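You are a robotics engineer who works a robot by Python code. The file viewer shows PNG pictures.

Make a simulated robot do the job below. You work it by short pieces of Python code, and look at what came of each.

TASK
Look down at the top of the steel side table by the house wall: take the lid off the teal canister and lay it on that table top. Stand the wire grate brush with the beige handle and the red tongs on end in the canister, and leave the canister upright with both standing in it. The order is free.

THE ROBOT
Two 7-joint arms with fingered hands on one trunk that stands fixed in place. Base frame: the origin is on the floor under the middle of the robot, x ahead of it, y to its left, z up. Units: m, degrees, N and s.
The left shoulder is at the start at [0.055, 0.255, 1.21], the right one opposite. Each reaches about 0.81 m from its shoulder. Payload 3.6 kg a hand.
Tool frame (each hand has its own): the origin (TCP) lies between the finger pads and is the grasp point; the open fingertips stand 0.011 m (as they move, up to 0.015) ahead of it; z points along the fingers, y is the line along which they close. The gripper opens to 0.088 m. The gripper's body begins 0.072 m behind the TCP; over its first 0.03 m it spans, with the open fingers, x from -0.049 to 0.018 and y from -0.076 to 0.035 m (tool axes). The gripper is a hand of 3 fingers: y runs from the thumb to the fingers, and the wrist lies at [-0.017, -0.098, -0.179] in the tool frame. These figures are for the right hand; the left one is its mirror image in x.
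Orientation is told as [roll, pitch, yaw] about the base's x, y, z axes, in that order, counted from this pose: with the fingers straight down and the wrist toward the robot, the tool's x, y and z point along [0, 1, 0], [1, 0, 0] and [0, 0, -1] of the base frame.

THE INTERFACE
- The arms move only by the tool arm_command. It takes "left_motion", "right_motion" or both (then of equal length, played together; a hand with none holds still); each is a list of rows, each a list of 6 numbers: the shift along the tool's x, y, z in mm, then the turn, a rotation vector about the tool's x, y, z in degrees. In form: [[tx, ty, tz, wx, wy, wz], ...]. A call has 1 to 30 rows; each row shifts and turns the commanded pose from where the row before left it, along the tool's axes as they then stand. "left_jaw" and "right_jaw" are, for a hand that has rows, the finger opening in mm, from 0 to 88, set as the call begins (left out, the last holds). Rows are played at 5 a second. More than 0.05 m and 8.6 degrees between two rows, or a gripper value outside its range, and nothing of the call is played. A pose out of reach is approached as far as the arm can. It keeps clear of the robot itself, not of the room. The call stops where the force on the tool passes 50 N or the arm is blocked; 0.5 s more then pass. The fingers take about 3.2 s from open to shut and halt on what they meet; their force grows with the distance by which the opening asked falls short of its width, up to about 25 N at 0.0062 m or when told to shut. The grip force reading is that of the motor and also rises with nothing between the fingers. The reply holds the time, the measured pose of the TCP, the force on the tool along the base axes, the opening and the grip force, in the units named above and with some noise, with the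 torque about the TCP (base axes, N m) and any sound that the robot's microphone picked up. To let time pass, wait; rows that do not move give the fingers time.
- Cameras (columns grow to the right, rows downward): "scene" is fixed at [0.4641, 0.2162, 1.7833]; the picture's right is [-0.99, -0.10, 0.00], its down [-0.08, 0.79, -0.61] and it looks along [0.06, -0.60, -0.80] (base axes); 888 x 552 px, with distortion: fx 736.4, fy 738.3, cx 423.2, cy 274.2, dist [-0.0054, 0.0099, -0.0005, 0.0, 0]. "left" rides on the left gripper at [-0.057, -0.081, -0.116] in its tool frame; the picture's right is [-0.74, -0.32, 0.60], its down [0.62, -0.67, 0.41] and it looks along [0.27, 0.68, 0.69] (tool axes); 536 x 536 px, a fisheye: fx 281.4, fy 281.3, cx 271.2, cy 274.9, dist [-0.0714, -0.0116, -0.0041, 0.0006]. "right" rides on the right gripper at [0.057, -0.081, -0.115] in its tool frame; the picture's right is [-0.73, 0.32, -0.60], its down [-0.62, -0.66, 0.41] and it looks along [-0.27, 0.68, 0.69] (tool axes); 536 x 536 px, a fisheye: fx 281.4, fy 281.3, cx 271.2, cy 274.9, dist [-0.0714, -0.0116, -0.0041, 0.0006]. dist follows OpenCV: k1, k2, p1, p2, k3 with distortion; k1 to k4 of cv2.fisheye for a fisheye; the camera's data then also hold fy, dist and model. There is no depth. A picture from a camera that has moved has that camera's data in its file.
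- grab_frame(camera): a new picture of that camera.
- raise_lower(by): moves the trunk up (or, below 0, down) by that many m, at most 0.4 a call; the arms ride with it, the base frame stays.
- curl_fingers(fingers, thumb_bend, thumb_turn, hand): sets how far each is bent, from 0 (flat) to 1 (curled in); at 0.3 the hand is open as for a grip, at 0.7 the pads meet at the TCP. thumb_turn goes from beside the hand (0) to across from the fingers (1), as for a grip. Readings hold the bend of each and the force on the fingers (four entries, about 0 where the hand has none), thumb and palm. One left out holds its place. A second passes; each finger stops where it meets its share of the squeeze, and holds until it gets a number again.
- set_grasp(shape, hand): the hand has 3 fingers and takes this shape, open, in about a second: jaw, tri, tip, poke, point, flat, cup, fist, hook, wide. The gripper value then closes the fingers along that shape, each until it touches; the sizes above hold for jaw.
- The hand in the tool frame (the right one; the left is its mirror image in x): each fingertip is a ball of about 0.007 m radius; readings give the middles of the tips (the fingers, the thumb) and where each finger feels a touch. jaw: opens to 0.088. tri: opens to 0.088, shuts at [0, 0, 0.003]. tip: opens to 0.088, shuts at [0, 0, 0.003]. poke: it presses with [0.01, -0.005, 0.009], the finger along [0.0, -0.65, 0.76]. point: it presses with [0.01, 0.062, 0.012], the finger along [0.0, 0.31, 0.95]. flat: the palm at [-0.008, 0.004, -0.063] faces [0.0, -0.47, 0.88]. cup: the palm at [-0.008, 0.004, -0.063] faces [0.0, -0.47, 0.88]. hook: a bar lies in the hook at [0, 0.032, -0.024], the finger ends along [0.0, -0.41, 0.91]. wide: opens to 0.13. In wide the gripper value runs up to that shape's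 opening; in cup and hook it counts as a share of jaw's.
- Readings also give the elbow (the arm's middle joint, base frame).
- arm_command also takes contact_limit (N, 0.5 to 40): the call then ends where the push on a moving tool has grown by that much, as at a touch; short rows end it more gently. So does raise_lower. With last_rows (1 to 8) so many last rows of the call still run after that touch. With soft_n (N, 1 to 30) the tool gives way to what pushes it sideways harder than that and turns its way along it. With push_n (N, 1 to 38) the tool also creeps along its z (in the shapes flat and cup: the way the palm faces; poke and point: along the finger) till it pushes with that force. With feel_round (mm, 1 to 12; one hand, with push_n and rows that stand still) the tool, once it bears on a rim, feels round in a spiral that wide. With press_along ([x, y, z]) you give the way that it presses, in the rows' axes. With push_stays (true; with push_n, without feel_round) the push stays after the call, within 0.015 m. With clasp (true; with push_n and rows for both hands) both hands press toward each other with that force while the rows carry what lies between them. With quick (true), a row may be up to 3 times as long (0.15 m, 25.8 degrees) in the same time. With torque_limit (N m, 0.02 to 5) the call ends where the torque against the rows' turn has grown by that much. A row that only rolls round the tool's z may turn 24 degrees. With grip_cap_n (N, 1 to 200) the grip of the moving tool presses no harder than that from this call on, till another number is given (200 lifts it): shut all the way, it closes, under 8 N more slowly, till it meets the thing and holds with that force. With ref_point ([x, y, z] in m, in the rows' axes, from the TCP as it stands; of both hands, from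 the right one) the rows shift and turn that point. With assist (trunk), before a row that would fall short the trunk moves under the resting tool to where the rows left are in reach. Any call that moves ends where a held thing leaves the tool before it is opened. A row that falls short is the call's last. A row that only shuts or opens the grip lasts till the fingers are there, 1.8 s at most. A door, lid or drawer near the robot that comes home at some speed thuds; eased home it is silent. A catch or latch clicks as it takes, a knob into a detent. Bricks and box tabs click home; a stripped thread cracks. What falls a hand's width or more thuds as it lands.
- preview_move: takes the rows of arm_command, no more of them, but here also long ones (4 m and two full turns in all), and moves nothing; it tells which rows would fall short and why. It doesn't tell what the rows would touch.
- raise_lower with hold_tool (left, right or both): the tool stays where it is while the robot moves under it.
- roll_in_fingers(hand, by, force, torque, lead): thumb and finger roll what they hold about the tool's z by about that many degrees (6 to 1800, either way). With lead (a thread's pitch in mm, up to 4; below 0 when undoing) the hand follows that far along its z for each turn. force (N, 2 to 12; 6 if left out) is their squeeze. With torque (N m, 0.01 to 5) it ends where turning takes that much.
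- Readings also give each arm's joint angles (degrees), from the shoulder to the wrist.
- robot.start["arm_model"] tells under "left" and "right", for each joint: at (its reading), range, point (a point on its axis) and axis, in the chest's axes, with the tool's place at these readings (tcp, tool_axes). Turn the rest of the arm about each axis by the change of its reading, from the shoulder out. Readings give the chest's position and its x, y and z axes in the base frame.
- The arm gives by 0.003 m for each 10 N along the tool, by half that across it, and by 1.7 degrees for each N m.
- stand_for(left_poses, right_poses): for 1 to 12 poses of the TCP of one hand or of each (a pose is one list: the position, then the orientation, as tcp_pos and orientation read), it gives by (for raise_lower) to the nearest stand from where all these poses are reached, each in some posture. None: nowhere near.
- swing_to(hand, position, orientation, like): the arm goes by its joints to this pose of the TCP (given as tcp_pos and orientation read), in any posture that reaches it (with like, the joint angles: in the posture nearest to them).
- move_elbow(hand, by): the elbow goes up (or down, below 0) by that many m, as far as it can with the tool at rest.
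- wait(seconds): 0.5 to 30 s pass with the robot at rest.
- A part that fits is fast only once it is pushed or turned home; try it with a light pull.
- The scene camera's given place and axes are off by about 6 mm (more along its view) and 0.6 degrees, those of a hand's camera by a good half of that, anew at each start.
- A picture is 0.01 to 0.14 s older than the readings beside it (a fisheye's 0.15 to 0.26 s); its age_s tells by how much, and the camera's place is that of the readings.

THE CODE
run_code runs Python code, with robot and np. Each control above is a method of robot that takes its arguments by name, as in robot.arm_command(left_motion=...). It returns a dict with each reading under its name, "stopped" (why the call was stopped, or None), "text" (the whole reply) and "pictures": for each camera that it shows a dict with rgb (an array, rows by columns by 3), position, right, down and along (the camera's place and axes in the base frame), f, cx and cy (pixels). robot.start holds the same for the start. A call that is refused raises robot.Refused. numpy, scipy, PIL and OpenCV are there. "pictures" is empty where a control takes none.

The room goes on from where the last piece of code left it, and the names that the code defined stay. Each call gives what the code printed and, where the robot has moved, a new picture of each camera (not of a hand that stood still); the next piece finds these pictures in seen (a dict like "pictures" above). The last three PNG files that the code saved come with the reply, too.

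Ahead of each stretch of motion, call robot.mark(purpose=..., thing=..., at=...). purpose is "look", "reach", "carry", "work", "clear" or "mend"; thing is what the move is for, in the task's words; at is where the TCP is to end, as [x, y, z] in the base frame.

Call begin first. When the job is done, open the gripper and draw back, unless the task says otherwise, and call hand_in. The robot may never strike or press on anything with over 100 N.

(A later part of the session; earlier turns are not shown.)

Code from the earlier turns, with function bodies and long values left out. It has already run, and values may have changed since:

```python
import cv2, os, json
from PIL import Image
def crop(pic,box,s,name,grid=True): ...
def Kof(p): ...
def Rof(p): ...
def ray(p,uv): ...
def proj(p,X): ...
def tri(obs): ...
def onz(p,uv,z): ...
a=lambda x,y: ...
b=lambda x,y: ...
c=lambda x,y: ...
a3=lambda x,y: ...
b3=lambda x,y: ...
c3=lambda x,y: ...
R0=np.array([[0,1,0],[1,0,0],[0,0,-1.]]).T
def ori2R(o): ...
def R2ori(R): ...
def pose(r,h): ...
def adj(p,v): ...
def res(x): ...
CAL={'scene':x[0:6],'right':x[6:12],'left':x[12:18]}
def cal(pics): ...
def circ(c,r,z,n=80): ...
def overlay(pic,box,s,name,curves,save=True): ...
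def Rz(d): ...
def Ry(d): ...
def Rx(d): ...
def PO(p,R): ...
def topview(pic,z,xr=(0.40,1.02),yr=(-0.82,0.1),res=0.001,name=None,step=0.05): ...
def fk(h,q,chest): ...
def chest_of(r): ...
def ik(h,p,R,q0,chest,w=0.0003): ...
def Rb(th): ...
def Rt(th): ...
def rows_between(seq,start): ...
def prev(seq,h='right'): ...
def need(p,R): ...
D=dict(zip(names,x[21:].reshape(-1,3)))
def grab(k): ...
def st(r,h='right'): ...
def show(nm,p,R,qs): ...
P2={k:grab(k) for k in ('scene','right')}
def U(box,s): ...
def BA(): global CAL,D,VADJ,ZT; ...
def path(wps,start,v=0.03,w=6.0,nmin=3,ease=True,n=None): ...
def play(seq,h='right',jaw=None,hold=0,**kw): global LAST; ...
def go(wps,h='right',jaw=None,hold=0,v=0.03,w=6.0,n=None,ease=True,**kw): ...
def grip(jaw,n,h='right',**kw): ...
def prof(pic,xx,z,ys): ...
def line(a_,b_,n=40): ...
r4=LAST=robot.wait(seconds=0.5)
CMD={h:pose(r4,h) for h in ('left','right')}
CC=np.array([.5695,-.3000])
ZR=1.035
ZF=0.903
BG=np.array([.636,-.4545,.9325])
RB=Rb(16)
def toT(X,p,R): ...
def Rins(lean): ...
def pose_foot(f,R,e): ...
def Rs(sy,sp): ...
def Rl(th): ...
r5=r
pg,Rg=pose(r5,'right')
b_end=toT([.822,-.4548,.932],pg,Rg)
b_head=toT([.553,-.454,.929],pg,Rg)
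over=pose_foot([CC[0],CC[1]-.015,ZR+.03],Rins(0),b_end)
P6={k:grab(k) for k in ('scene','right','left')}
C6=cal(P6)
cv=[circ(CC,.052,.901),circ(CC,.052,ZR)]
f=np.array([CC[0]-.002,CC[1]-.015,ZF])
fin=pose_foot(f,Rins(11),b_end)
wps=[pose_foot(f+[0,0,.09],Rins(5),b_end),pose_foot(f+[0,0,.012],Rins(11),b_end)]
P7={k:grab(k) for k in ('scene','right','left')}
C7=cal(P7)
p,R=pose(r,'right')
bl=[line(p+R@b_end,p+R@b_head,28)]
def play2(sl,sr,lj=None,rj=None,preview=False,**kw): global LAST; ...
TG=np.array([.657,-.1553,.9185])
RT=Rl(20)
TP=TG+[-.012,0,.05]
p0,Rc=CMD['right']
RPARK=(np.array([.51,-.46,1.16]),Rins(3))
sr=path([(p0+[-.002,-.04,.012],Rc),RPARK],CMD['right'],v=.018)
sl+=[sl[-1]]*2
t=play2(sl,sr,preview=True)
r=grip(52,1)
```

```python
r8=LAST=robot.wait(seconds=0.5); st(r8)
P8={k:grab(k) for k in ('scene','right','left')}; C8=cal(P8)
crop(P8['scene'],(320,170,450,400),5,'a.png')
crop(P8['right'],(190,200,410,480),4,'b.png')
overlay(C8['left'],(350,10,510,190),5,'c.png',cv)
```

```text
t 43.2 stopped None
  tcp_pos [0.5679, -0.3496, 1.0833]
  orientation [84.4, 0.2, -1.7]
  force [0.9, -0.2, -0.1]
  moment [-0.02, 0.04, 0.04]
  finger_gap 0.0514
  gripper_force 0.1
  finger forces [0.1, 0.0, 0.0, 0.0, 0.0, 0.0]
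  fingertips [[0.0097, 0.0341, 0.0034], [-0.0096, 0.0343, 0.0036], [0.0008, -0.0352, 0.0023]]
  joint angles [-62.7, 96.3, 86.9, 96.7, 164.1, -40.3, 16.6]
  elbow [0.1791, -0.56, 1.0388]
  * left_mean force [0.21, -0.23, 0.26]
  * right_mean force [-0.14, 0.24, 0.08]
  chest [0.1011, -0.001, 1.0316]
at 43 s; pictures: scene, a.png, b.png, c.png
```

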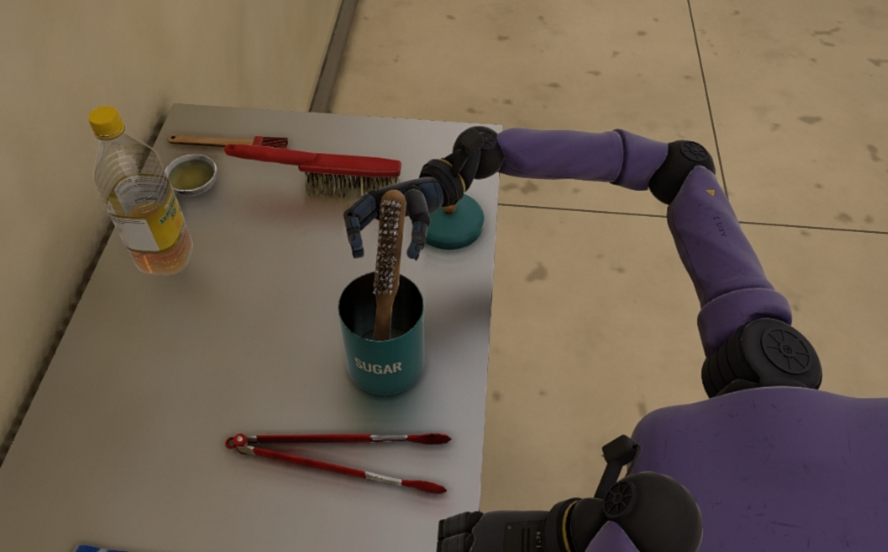

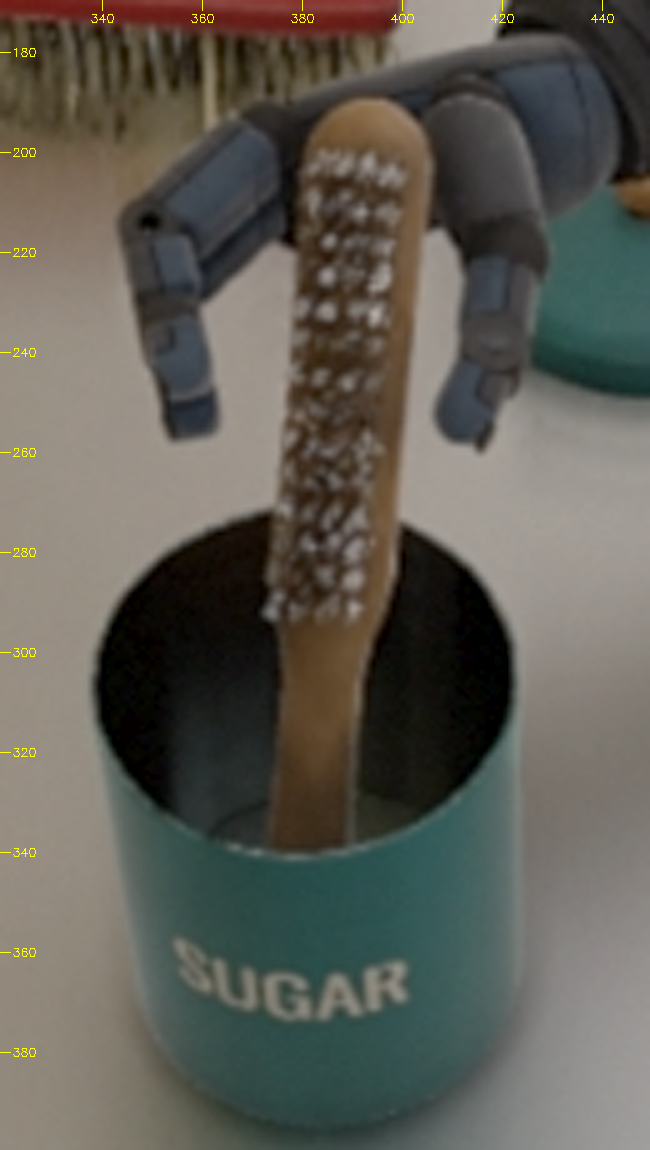

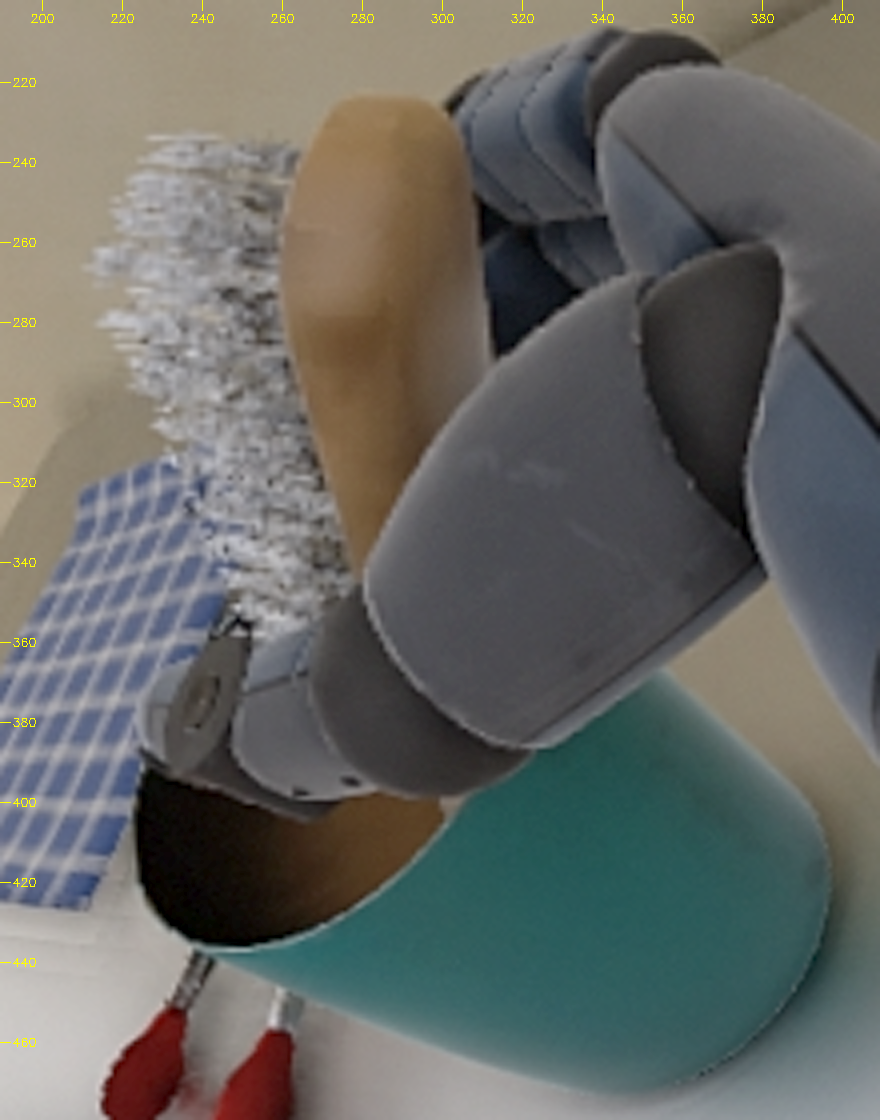

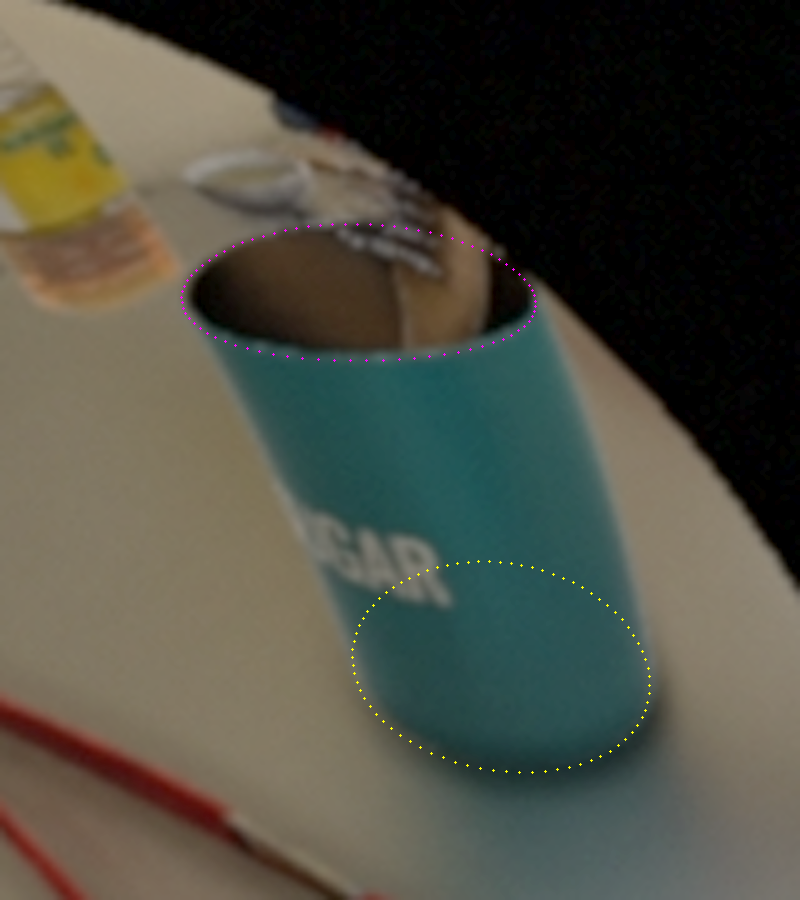

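```python
us=U((320,170),5); ur=U((190,200),4)
top,e=tri([(C8['scene'],us(372,113)),(C8['right'],ur(375,170))]); print(top,e)
o,d=ray(C8['scene'],us(313,835)); n_=np.cross(d,top-o); n_/=np.linalg.norm(n_)
for yy in (-.28,-.27,-.26,-.255):
    xx=o[0]-(n_[1]*(yy-o[1])+n_[2]*(.905-o[2]))/n_[0]; ft=np.array([xx,yy,.905]); v=top-ft
    print(ft,np.linalg.norm(v),np.degrees(np.arccos(v[2]/np.linalg.norm(v))),'at rim',ft+v*(ZR-.905)/v[2]-np.r_[CC,0])
```

```text
[ 0.5634 -0.4035  1.1253] [[0.3, 0.6], [0.3, -2.1]]
[ 0.575 -0.28   0.905] 0.2527693035768055 29.38276164424715 at rim [-0.0014 -0.0529  1.035 ]
[ 0.5743 -0.27    0.905 ] 0.25777237638377853 31.301048946270114 at rim [-0.0016 -0.0488  1.035 ]
[ 0.5736 -0.26    0.905 ] 0.2630623162030977 33.147349069446584 at rim [-0.0019 -0.0447  1.035 ]
[ 0.5733 -0.255   0.905 ] 0.26580954537948426 34.043406069055266 at rim [-0.0021 -0.0426  1.035 ]
at 43 s; pictures: none, as the robot has not moved
```

```python
CMD={h:pose(r8,h) for h in ('left','right')}
p0,Rc=CMD['right']
RPARK=(np.array([.52,-.485,1.14]),Rins(0))
sr=path([(p0+[-.003,-.04,0],Rc),(p0+[-.006,-.08,.004],Rins(7)),RPARK],CMD['right'],v=.016)
sl=path([([.54,-.085,1.025],Ry(-11)@Rz(-50)@R0),(TP,RT)],CMD['left'],v=.028,w=7); sl+=[sl[-1]]*2
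t=play2(sl,sr,preview=True); print(len(sl),len(sr),t)
if 'every row' in t:
    robot.mark(purpose='reach',thing='red tongs',at=TG.tolist())
    r9=r=play2(sl,sr,lj=56); st(r,'left'); st(r); print(CMD['left'][0])
    P9={k:grab(k) for k in ('scene','right','left')}; C9=cal(P9)
    tl_=[np.array([D['pivot'],D['R_tip'],D['L_tip']])]
    overlay(C9['left'],(130,100,500,480),3,'a.png',tl_+cv)
    overlay(C9['right'],(100,200,400,460),4,'b.png',cv+[line([.5736,-.26,.905],top)])
```

```text
18 13 every row is in reach
left fingertips at the last pose, as now bent (base frame): [[0.635, -0.205, 0.965], [0.654, -0.205, 0.972], [0.644, -0.103, 0.97]]
right fingertips at the last pose, as now bent (base frame): [[0.555, -0.48, 1.148], [0.555, -0.486, 1.128], [0.486, -0.482, 1.138]]
t 47.6 stopped None
  tcp_pos [0.6445, -0.1538, 0.9703]
  orientation [20.0, -0.2, -89.9]
  force [0.3, 0.7, 0.1]
  moment [0.03, -0.03, 0.05]
  finger_gap 0.0556
  gripper_force 0.1
  finger forces [0.1, 0.0, 0.1, 0.0, 0.0, 0.0]
  fingertips [[-0.01, 0.0355, 0.0036], [0.0092, 0.0357, 0.0032], [0.0002, -0.0361, 0.003]]
  joint angles [115.7, -11.8, -82.6, 42.6, 101.3, -60.4, -42.5]
  elbow [0.41, 0.163, 1.0894]
  * left_mean force [-0.09, -0.06, -0.17]
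  * right_mean force [-0.15, 0.0, 0.02]
  * left joints allow a turn about the tool's z of [10.0, -100.0]
  * right joints allow a turn about the tool's z of [80.0, -20.0]
  chest [0.1012, -0.0019, 1.032]
t 47.6 stopped None
  tcp_pos [0.5202, -0.4869, 1.1391]
  orientation [74.3, -0.3, -1.8]
  force [0.5, -0.1, -0.1]
  moment [0.0, -0.02, -0.04]
  finger_gap 0.0514
  gripper_force 0.1
  finger forces [0.1, 0.1, 0.1, 0.0, 0.0, 0.0]
  fingertips [[0.0097, 0.0341, 0.0034], [-0.0096, 0.0343, 0.0036], [0.0008, -0.0352, 0.0023]]
  joint angles [-51.6, 95.1, 92.7, 71.5, 150.4, -73.7, 21.7]
  elbow [0.1691, -0.5633, 1.052]
  * left_mean force [-0.09, -0.06, -0.17]
  * right_mean force [-0.15, 0.0, 0.02]
  * left joints allow a turn about the tool's z of [10.0, -100.0]
  * right joints allow a turn about the tool's z of [80.0, -20.0]
  chest [0.1012, -0.0019, 1.032]
[ 0.645  -0.1553  0.9685]
at 48 s; pictures: scene, right, left, a.png, b.png
```

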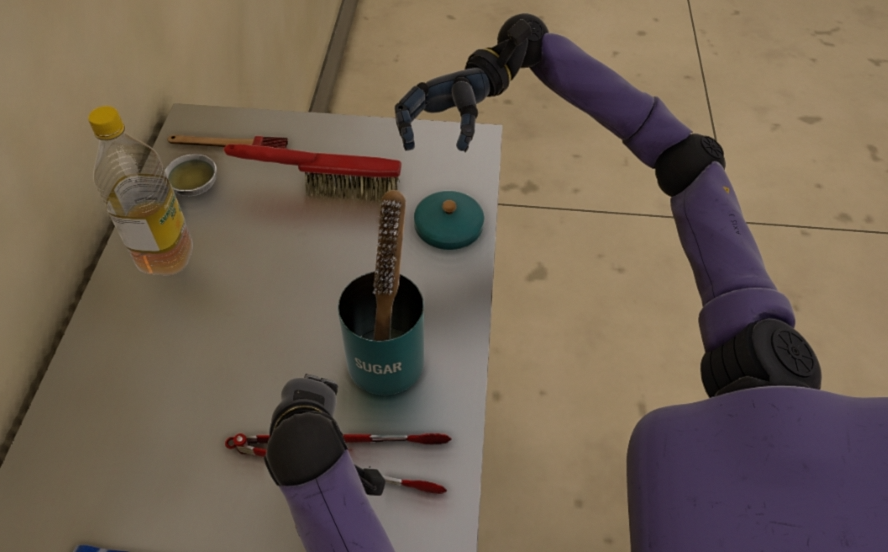

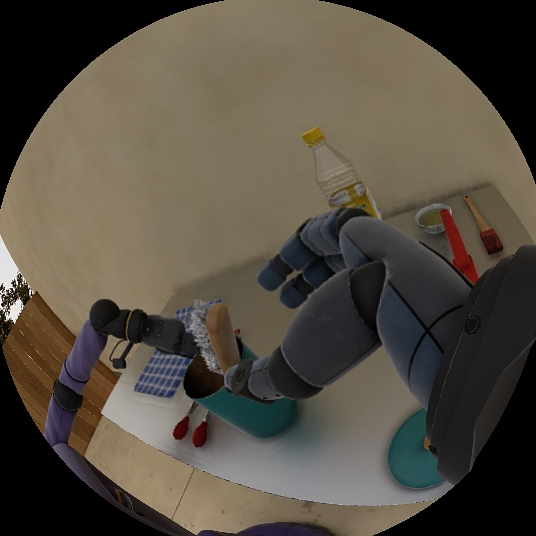

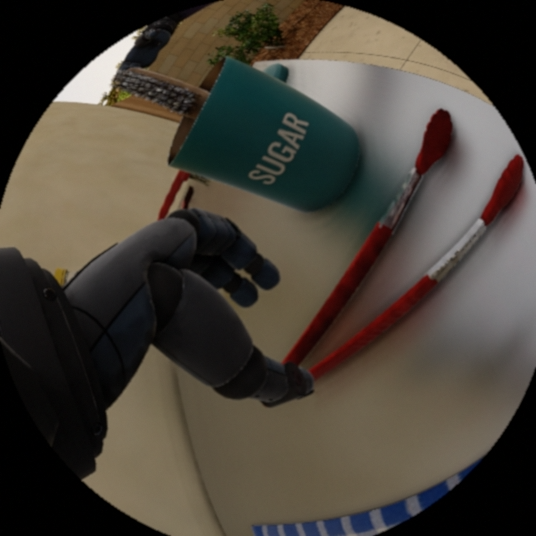

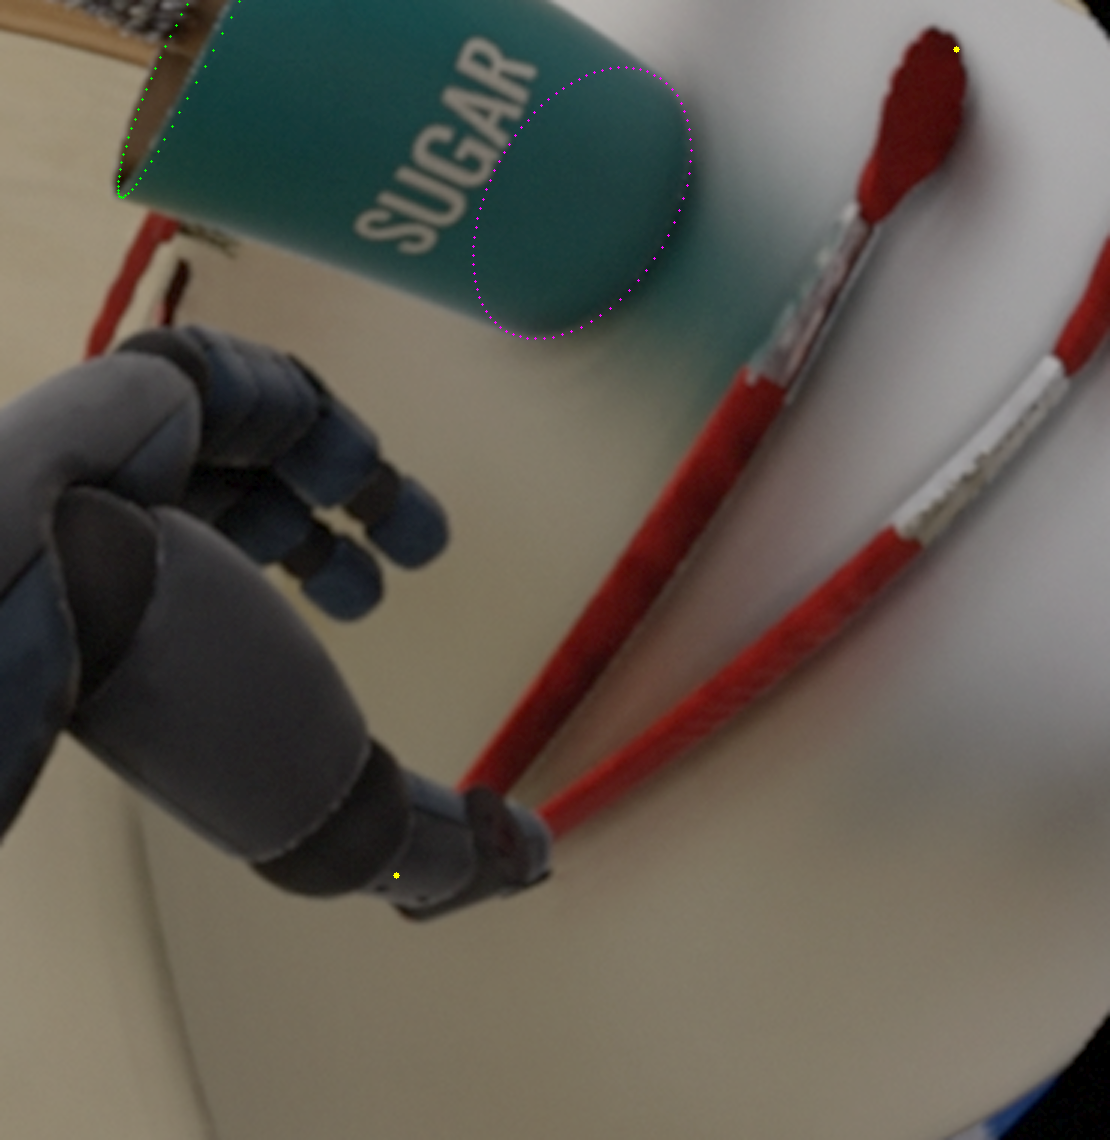

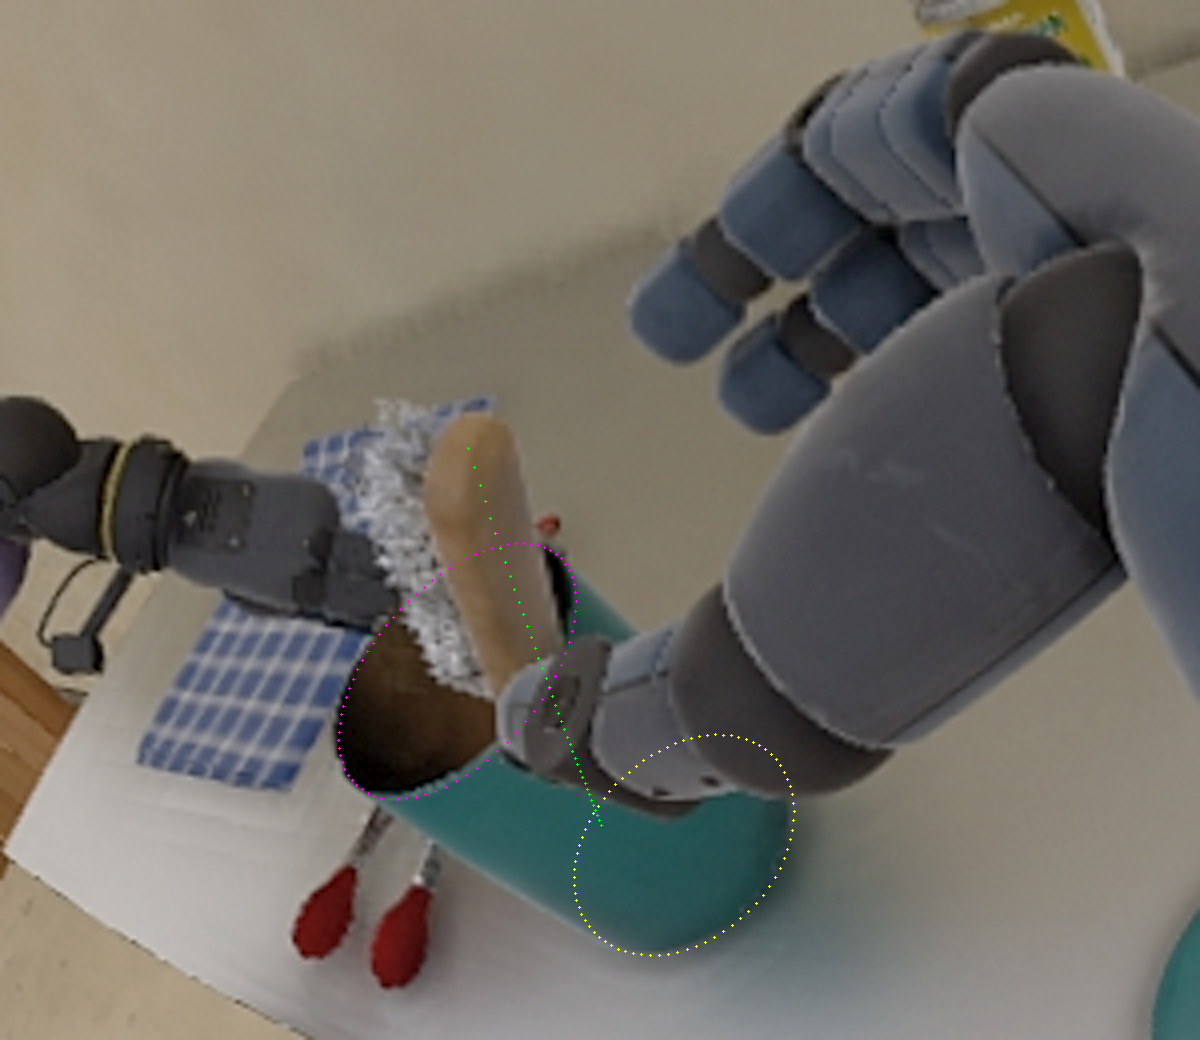

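```python
ims=[topview(p_,0.914,(0.44,0.78),(-0.21,-0.10),0.0004,step=.02) for p_ in (adj(P2['scene'],CAL['scene']),C9['scene'],C9['left'],VADJ['R2'],VADJ['L1'])]
Image.fromarray(np.hstack(ims)).save('c.png')
overlay(C9['left'],(340,80,536,300),5,'a.png',[np.array([D['R_tip'],D['L_tip'],D['R_tip_start'],D['L_tip_start']]),line([.429,-.5,.9],[.429,0,.9])]+cv)
```

```text
at 48 s; pictures: c.png, a.png
```

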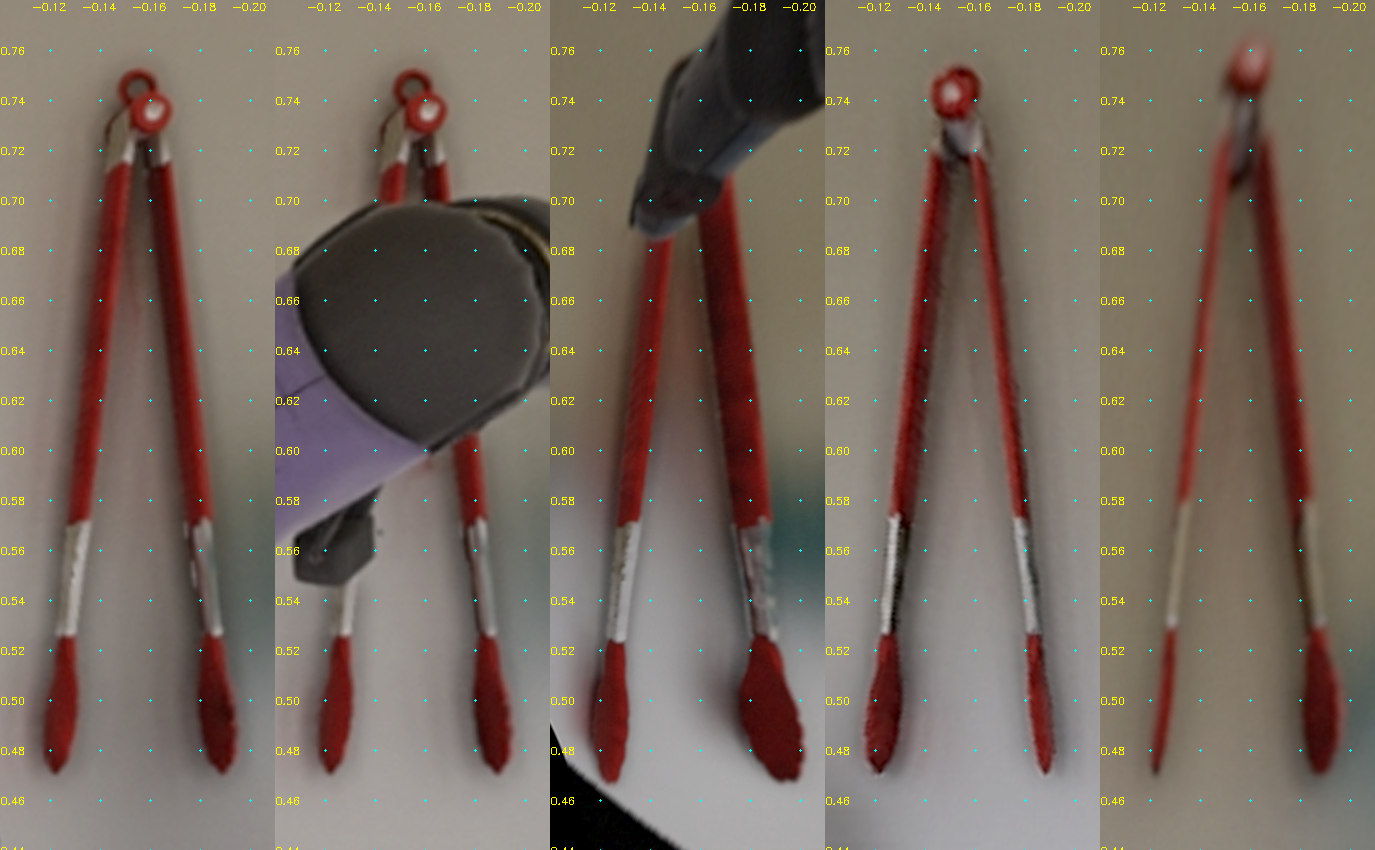

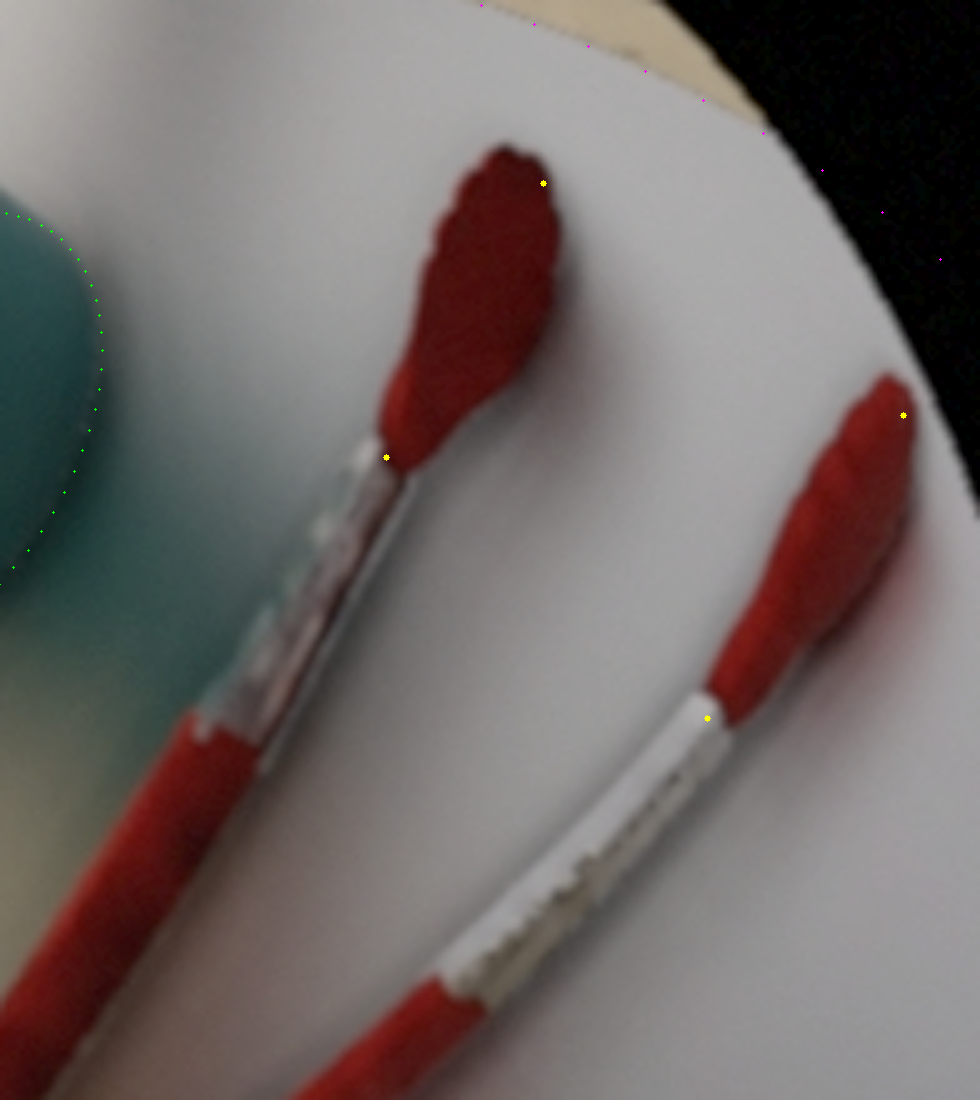

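```python
CMD['left']=(0.5*(CMD['left'][0]+np.array(r9['left_tcp_pos'])),CMD['left'][1])
robot.mark(purpose='reach',thing='red tongs',at=TG.tolist())
r=go([(TG+[-.002,0,.02],RT),(TG,RT)],h='left',v=0.011,grip_cap_n=22); st(r,'left')
pic=grab('scene')
d=np.abs(cv2.GaussianBlur(pic['rgb'][428:498,412:458].astype(float)-P9['scene']['rgb'][428:498,412:458],(5,5),0)).max(); print('diff',d)
if d<25 and not r['stopped']:
    r=grip(0,1,h='left'); st(r,'left')
r10=r
```

```text
t 49.3 stopped None
  tcp_pos [0.6556, -0.1558, 0.9213]
  orientation [20.0, -0.2, -90.0]
  force [-0.1, -0.4, -0.2]
  moment [0.02, 0.0, -0.02]
  finger_gap 0.0556
  gripper_force 0.0
  finger forces [0.1, 0.1, 0.0, 0.0, 0.0, 0.0]
  fingertips [[-0.01, 0.0355, 0.0036], [0.0092, 0.0357, 0.0032], [0.0002, -0.0361, 0.003]]
  joint angles [110.1, -12.7, -83.2, 40.7, 98.7, -57.0, -45.3]
  elbow [0.4132, 0.1566, 1.062]
  * left joints allow a turn about the tool's z of [10.0, -100.0]
  chest [0.1013, -0.0021, 1.032]
diff 6.5859375
t 52.2 stopped None
  tcp_pos [0.6554, -0.1543, 0.9194]
  orientation [20.0, -0.2, -89.9]
  force [-0.6, -0.2, -0.3]
  moment [-0.03, 0.0, 0.03]
  finger_gap 0.0155
  gripper_force 15.4
  finger forces [6.7, 3.7, 0.1, 0.0, 10.5, 0.1]
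  fingertips [[-0.0098, 0.011, 0.0013], [0.0098, 0.0108, 0.0019], [-0.0001, -0.0135, 0.001]]
  joint angles [110.0, -12.5, -83.3, 41.0, 98.6, -56.9, -45.0]
  elbow [0.4124, 0.1612, 1.0578]
  * left_mean force [-0.03, -0.29, -0.17]
  * left_touch [[-0.0099, 0.0052, 0.0019], [0.0093, 0.0055, 0.0019], [0.0004, -0.0065, 0.0007]]
  * right_mean force [0.15, 0.03, -0.01]
  * left joints allow a turn about the tool's z of [10.0, -100.0]
  chest [0.1013, -0.0021, 1.032]
at 52 s; pictures: scene, left
```

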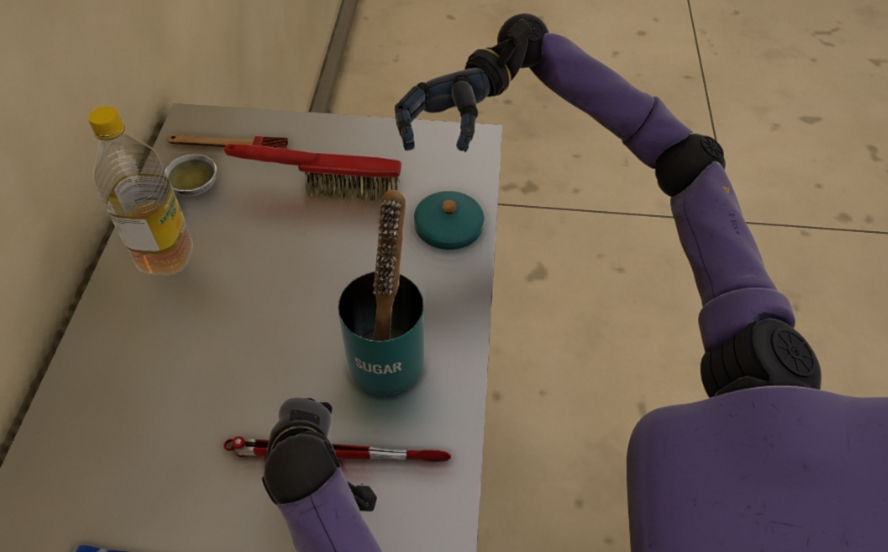

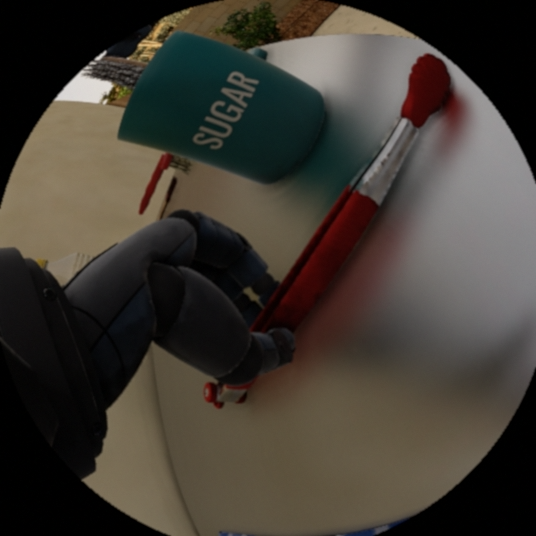

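```python
C10=cal(seen)
tip,e=tri([(C10['scene'],(450.5,456.5)),(C10['left'],(428.5,54.5))]); print(tip,e)
ims=[topview(C10[k],0.915,(0.44,0.78),(-0.21,-0.10),0.0004,step=.02) for k in ('scene','left')]
Image.fromarray(np.hstack(ims)).save('c.png')
crop(seen['left'],(180,200,400,430),4,'a.png')
pg,Rg=pose(r10,'left')
t_tip=toT([.471,-.166,.914],pg,Rg)
PS=-68
def Rti(lean): return Rz(PS)@Rl(110+lean)
def tw():
    return [pose_foot(f,Rti(l),t_tip) for f,l in (([.571,-.292,1.06],4),([.571,-.290,1.015],8),([.571,-.288,.988],11),([.572,-.289,.945],14),([.576,-.297,.902],14))]
W=tw()
wps=[(TG+[-.003,0,.035],RT),([.625,-.15,1.06],Rz(-8)@Rl(42)),([.585,-.165,1.185],Rz(-35)@Rl(82)),([.568,-.215,1.24],Rz(-58)@Rl(106)),W[0]]
seq=path(wps,CMD['left'],v=.03,w=7); print(len(seq))
q=np.array(r10['left_joint angles']); ch=chest_of(r10)
for p,R in seq+W[1:]:
    q,e1,e2=ik('left',p,R,q,ch); P=fk('left',q,ch)[2]; print(p.round(3),'tip',(p+R@t_tip).round(3),'cam',(p+R@[-.057,-.081,-.115]).round(3),q.round(),round(e1,3),P[3].round(2),P[5].round(2))
print(prev(seq+W[1:],'left'))
```

```text
[ 0.4721 -0.1669  0.922 ] [[-2.3, -4.1], [9.1, 1.2]]
21
[ 0.656 -0.155  0.928] tip [ 0.472 -0.167  0.923] cam [ 0.564 -0.074  1.017] [111. -15. -82.  37.  99. -58. -48.] 0.0 [0.41 0.15 1.06] [ 0.61 -0.06  1.1 ]
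[ 0.655 -0.155  0.947] tip [ 0.47  -0.167  0.942] cam [ 0.562 -0.074  1.036] [113. -15. -82.  35. 100. -60. -48.] 0.0 [0.41 0.15 1.07] [ 0.61 -0.06  1.12]
[ 0.65  -0.155  0.976] tip [ 0.466 -0.161  0.956] cam [ 0.553 -0.071  1.057] [115. -12. -82.  43.  98. -58. -45.] 0.0 [0.41 0.16 1.09] [ 0.59 -0.05  1.15]
[ 0.642 -0.153  1.006] tip [ 0.461 -0.153  0.968] cam [ 0.54  -0.065  1.076] [118.  -8. -82.  52.  96. -56. -42.] 0.0 [0.41 0.18 1.1 ] [ 0.57 -0.05  1.17]
[ 0.633 -0.151  1.034] tip [ 0.457 -0.145  0.978] cam [ 0.528 -0.058  1.093] [121.  -5. -82.  59.  93. -54. -40.] 0.0 [0.41 0.2  1.12] [ 0.55 -0.04  1.19]
[ 0.625 -0.15   1.059] tip [ 0.456 -0.138  0.986] cam [ 0.518 -0.053  1.107] [123.  -2. -82.  65.  90. -52. -39.] 0.0 [0.41 0.21 1.13] [ 0.53 -0.04  1.2 ]
[ 0.619 -0.15   1.081] tip [ 0.458 -0.131  0.991] cam [ 0.514 -0.046  1.115] [123.   1. -81.  70.  88. -49. -41.] 0.0 [0.41 0.23 1.13] [ 0.52 -0.03  1.21]
[ 0.612 -0.151  1.101] tip [ 0.462 -0.125  0.996] cam [ 0.512 -0.039  1.122] [124.   3. -80.  74.  86. -45. -43.] 0.0 [0.41 0.24 1.13] [ 0.51 -0.02  1.22]
[ 0.606 -0.153  1.12 ] tip [ 0.468 -0.122  1.001] cam [ 0.512 -0.034  1.127] [123.   5. -79.  77.  85. -42. -46.] 0.0 [0.41 0.25 1.13] [ 0.5  -0.01  1.22]
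[ 0.601 -0.155  1.137] tip [ 0.476 -0.12   1.005] cam [ 0.514 -0.031  1.132] [123.   6. -77.  79.  84. -39. -50.] 0.0 [0.41 0.26 1.13] [ 0.5  -0.    1.23]
[ 0.595 -0.158  1.154] tip [ 0.486 -0.121  1.009] cam [ 0.518 -0.028  1.137] [122.   7. -76.  81.  84. -35. -55.] 0.0 [0.41 0.27 1.13] [0.5  0.01 1.23]
[ 0.59  -0.161  1.169] tip [ 0.497 -0.123  1.014] cam [ 0.523 -0.028  1.14 ] [121.   8. -74.  82.  85. -32. -62.] 0.0 [0.42 0.27 1.12] [0.5  0.01 1.23]
[ 0.586 -0.164  1.183] tip [ 0.51  -0.127  1.019] cam [ 0.531 -0.029  1.144] [119.   8. -72.  82.  88. -29. -71.] 0.0 [0.42 0.27 1.11] [0.5  0.02 1.23]
[ 0.581 -0.169  1.197] tip [ 0.519 -0.136  1.026] cam [ 0.54  -0.032  1.147] [115.   7. -67.  81.  93. -28. -83.] 0.0 [0.42 0.27 1.1 ] [0.51 0.02 1.22]
[ 0.577 -0.177  1.211] tip [ 0.527 -0.15   1.035] cam [ 0.549 -0.04   1.15 ] [111.   4. -61.  79. 100. -29. -98.] 0.0 [0.43 0.25 1.08] [0.51 0.02 1.22]
[ 0.572 -0.187  1.224] tip [ 0.535 -0.167  1.044] cam [ 0.56  -0.053  1.154] [ 107.    0.  -54.   75.  106.  -32. -112.] 0.0 [0.43 0.23 1.06] [0.53 0.01 1.22]
[ 0.569 -0.199  1.234] tip [ 0.544 -0.189  1.051] cam [ 0.572 -0.07   1.155] [ 103.   -5.  -47.   70.  111.  -36. -127.] 0.0 [0.43 0.2  1.04] [0.54 0.   1.22]
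[ 0.568 -0.214  1.24 ] tip [ 0.554 -0.213  1.056] cam [ 0.586 -0.09   1.154] [ 101.  -11.  -41.   62.  116.  -42. -141.] 0.0 [0.42 0.17 1.03] [ 0.56 -0.01  1.21]
[ 0.57  -0.238  1.242] tip [ 0.562 -0.248  1.058] cam [ 0.601 -0.122  1.149] [ 102.  -19.  -34.   49.  122.  -50. -157.] 0.0 [0.41 0.14 1.04] [ 0.58 -0.04  1.2 ]
[ 0.573 -0.259  1.243] tip [ 0.568 -0.277  1.059] cam [ 0.613 -0.15   1.146] [ 109.  -23.  -39.   33.  140.  -54. -172.] 0.002 [0.4  0.12 1.07] [ 0.59 -0.06  1.19]
[ 0.575 -0.271  1.244] tip [ 0.571 -0.292  1.06 ] cam [ 0.619 -0.165  1.145] [ 108.  -23.  -40.   35.  141.  -53. -172.] 0.013 [0.4  0.12 1.07] [ 0.59 -0.07  1.19]
[ 0.57  -0.257  1.197] tip [ 0.571 -0.29   1.015] cam [ 0.617 -0.157  1.093] [  94.  -23.  -31.   47.  127.  -55. -172.] 0.01 [0.4  0.12 1.  ] [ 0.59 -0.06  1.13]
[ 0.566 -0.246  1.168] tip [ 0.571 -0.288  0.988] cam [ 0.616 -0.152  1.06 ] [  85.  -23.  -28.   55.  120.  -56. -172.] 0.012 [0.39 0.12 0.96] [ 0.58 -0.05  1.1 ]
[ 0.564 -0.238  1.123] tip [ 0.572 -0.289  0.945] cam [ 0.615 -0.149  1.011] [  75.  -23.  -26.   63.  114.  -58. -172.] 0.019 [0.38 0.12 0.91] [ 0.57 -0.04  1.05]
[ 0.568 -0.246  1.08 ] tip [ 0.576 -0.297  0.902] cam [ 0.619 -0.157  0.968] [  70.  -23.  -26.   65.  110.  -59. -172.] 0.028 [0.36 0.12 0.89] [ 0.57 -0.04  1.02]
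left hand would fall short: row 21, 24, 25 (row 21: joint 2, 7 at its end (1 is at the shoulder); short by 0.009 m and 2.0 degrees; another posture of the arm reaches the last pose; with assist the robot looks for a place from which the rows are in reach)
left fingertips at the last pose, as now bent (base frame): [[0.558, -0.256, 1.074], [0.554, -0.246, 1.09], [0.578, -0.241, 1.082]]
at 52 s; pictures: scene, c.png, a.png
```

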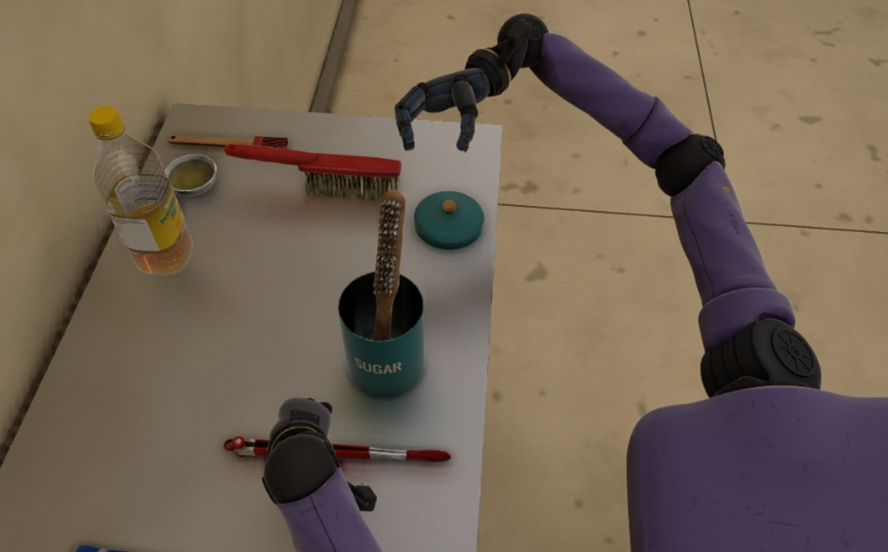

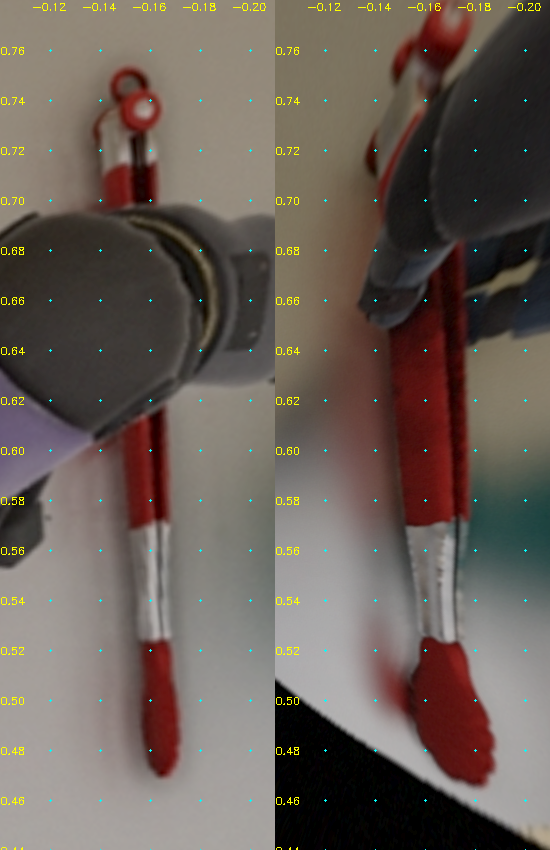

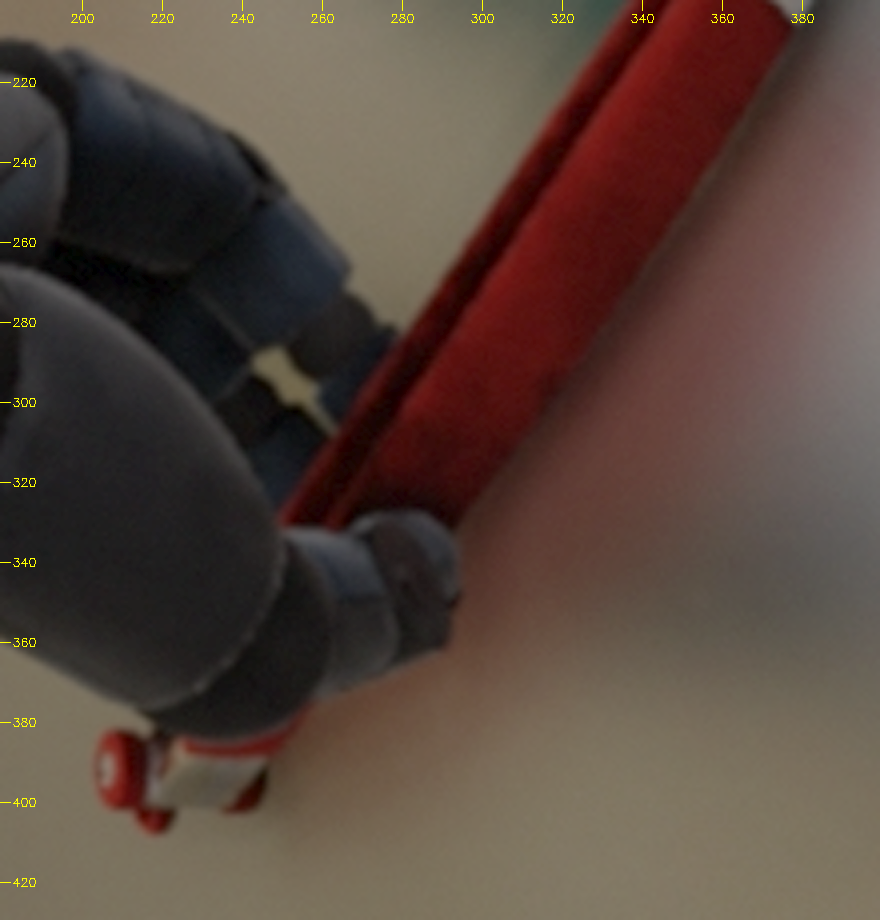

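```python
t_tip=toT([.470,-.165,.916],pg,Rg); print(t_tip)
t_mid=t_tip*np.array([1,0,1])+[0,-.008,0]   # middle of the tips when opened
def tw():
    return [pose_foot(f,Rti(l),t_mid) for f,l in (([.574,-.290,1.06],4),([.572,-.289,1.015],8),([.571,-.288,.988],11),([.572,-.289,.945],13),([.575,-.296,.902],13))]
q10=np.array(r10['left_joint angles'])
for PS in (-55,-62,-68,-74):
    W=tw()
    lift=(TG+[-.004,0,.04],RT); qa,_,_=ik('left',*lift,q10,ch)
    q=np.array([120,-12,-84,58,60,15,-50.]); Q=[]
    for p,R in W:
        q,e1,e2=ik('left',p,R,q,ch); Q.append(q); P=fk('left',q,ch)[2]; print(PS,p.round(3),q.round(),round(e1,3),P[3].round(2),P[5].round(2))
    for nm,mid in (('A',[([.62,-.15,1.065],Rz(-6)@Rl(45)),([.58,-.165,1.19],Rz(-24)@Rl(88)),([.563,-.215,1.24],Rz(PS*.72)@Rl(109))]),
                ('B',[([.62,-.15,1.065],Rz(-8)@Rl(45)),([.585,-.165,1.19],Rz(-30)@Rl(86)),([.565,-.215,1.24],Rz(PS*.8)@Rl(107))])):
        seq=path([lift]+mid+[W[0]],CMD['left'],v=.03,w=7)
        print(nm,len(seq),prev(seq+W[1:],'left').split('\n')[0])
```

```text
[-0.1754  0.0104 -0.0602]
-55 [ 0.558 -0.281  1.245] [128. -12. -96.  52.  51.  32. -35.] 0.0 [0.39 0.16 1.15] [ 0.54 -0.09  1.19]
-55 [ 0.549 -0.27   1.198] [118.  -7. -90.  63.  52.  29. -51.] 0.0 [0.41 0.18 1.1 ] [ 0.53 -0.08  1.13]
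-55 [ 0.542 -0.261  1.169] [112.  -5. -87.  68.  51.  29. -59.] 0.0 [0.42 0.2  1.07] [ 0.53 -0.07  1.09]
-55 [ 0.54  -0.257  1.125] [105.  -5. -88.  71.  49.  31. -66.] 0.0 [0.43 0.2  1.03] [ 0.53 -0.07  1.04]
-55 [ 0.543 -0.264  1.082] [100.  -6. -90.  68.  48.  35. -68.] 0.0 [0.42 0.19 1.01] [ 0.53 -0.08  1.  ]
A 20 every row is in reach
B 20 every row is in reach
-62 [ 0.559 -0.279  1.245] [ 128.  -16. -100.   41.   47.   45.  -24.] 0.0 [0.39 0.14 1.14] [ 0.57 -0.08  1.19]
-62 [ 0.551 -0.267  1.198] [120. -10. -95.  55.  48.  42. -40.] 0.0 [0.41 0.17 1.11] [ 0.56 -0.07  1.13]
-62 [ 0.546 -0.258  1.169] [115.  -7. -93.  60.  48.  42. -48.] 0.0 [0.42 0.19 1.08] [ 0.56 -0.07  1.09]
-62 [ 0.544 -0.253  1.125] [109.  -6. -94.  63.  47.  44. -55.] 0.0 [0.42 0.19 1.05] [ 0.56 -0.07  1.04]
-62 [ 0.547 -0.26   1.082] [104.  -8. -96.  59.  45.  47. -57.] 0.0 [0.42 0.18 1.02] [ 0.56 -0.07  1.  ]
A 21 every row is in reach
B 20 every row is in reach
-68 [ 0.56  -0.278  1.245] [125. -23. -98.  24.  38.  58. -14.] 0.0 [0.38 0.11 1.12] [ 0.59 -0.08  1.19]
-68 [ 0.554 -0.265  1.198] [119. -14. -94.  44.  39.  52. -30.] 0.0 [0.41 0.15 1.1 ] [ 0.58 -0.07  1.13]
-68 [ 0.549 -0.255  1.169] [114. -10. -92.  51.  39.  51. -38.] 0.0 [0.42 0.17 1.07] [ 0.58 -0.07  1.09]
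-68 [ 0.548 -0.25   1.125] [108.  -9. -93.  54.  38.  53. -44.] 0.0 [0.42 0.18 1.04] [ 0.58 -0.07  1.04]
-68 [ 0.551 -0.257  1.082] [103. -11. -94.  50.  37.  56. -46.] 0.0 [0.42 0.16 1.02] [ 0.58 -0.07  1.  ]
A 22 every row is in reach
B 21 every row is in reach
-74 [ 0.562 -0.276  1.245] [123. -23. -91.  22.  29.  63. -10.] 0.013 [0.38 0.11 1.11] [ 0.59 -0.08  1.18]
-74 [ 0.556 -0.263  1.198] [116. -21. -90.  27.  29.  65. -19.] 0.0 [0.39 0.12 1.09] [ 0.6  -0.08  1.13]
-74 [ 0.553 -0.253  1.169] [112. -15. -88.  38.  29.  62. -27.] 0.0 [0.41 0.14 1.06] [ 0.6  -0.07  1.09]
-74 [ 0.552 -0.248  1.125] [106. -14. -89.  41.  28.  63. -34.] 0.0 [0.41 0.15 1.03] [ 0.6  -0.07  1.04]
-74 [ 0.555 -0.255  1.082] [101. -17. -91.  36.  27.  67. -36.] 0.0 [0.41 0.14 1.01] [ 0.61 -0.07  1.  ]
A 22 left hand would fall short: row 22 (row 22: joint 2 at its end (1 is at the shoulder); short by 0.01 m and 3.0 degrees; another posture of the arm reaches the last pose; with assist the robot looks for a place from which the rows are in reach)
B 22 left hand would fall short: row 21, 22, 25, 26 (row 21: joint 2, 7 at its end (1 is at the shoulder); short by 0.007 m and 2.0 degrees; another posture of the arm reaches the last pose; with assist the robot looks for a place from which the rows are in reach)
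at 52 s; pictures: scene
```

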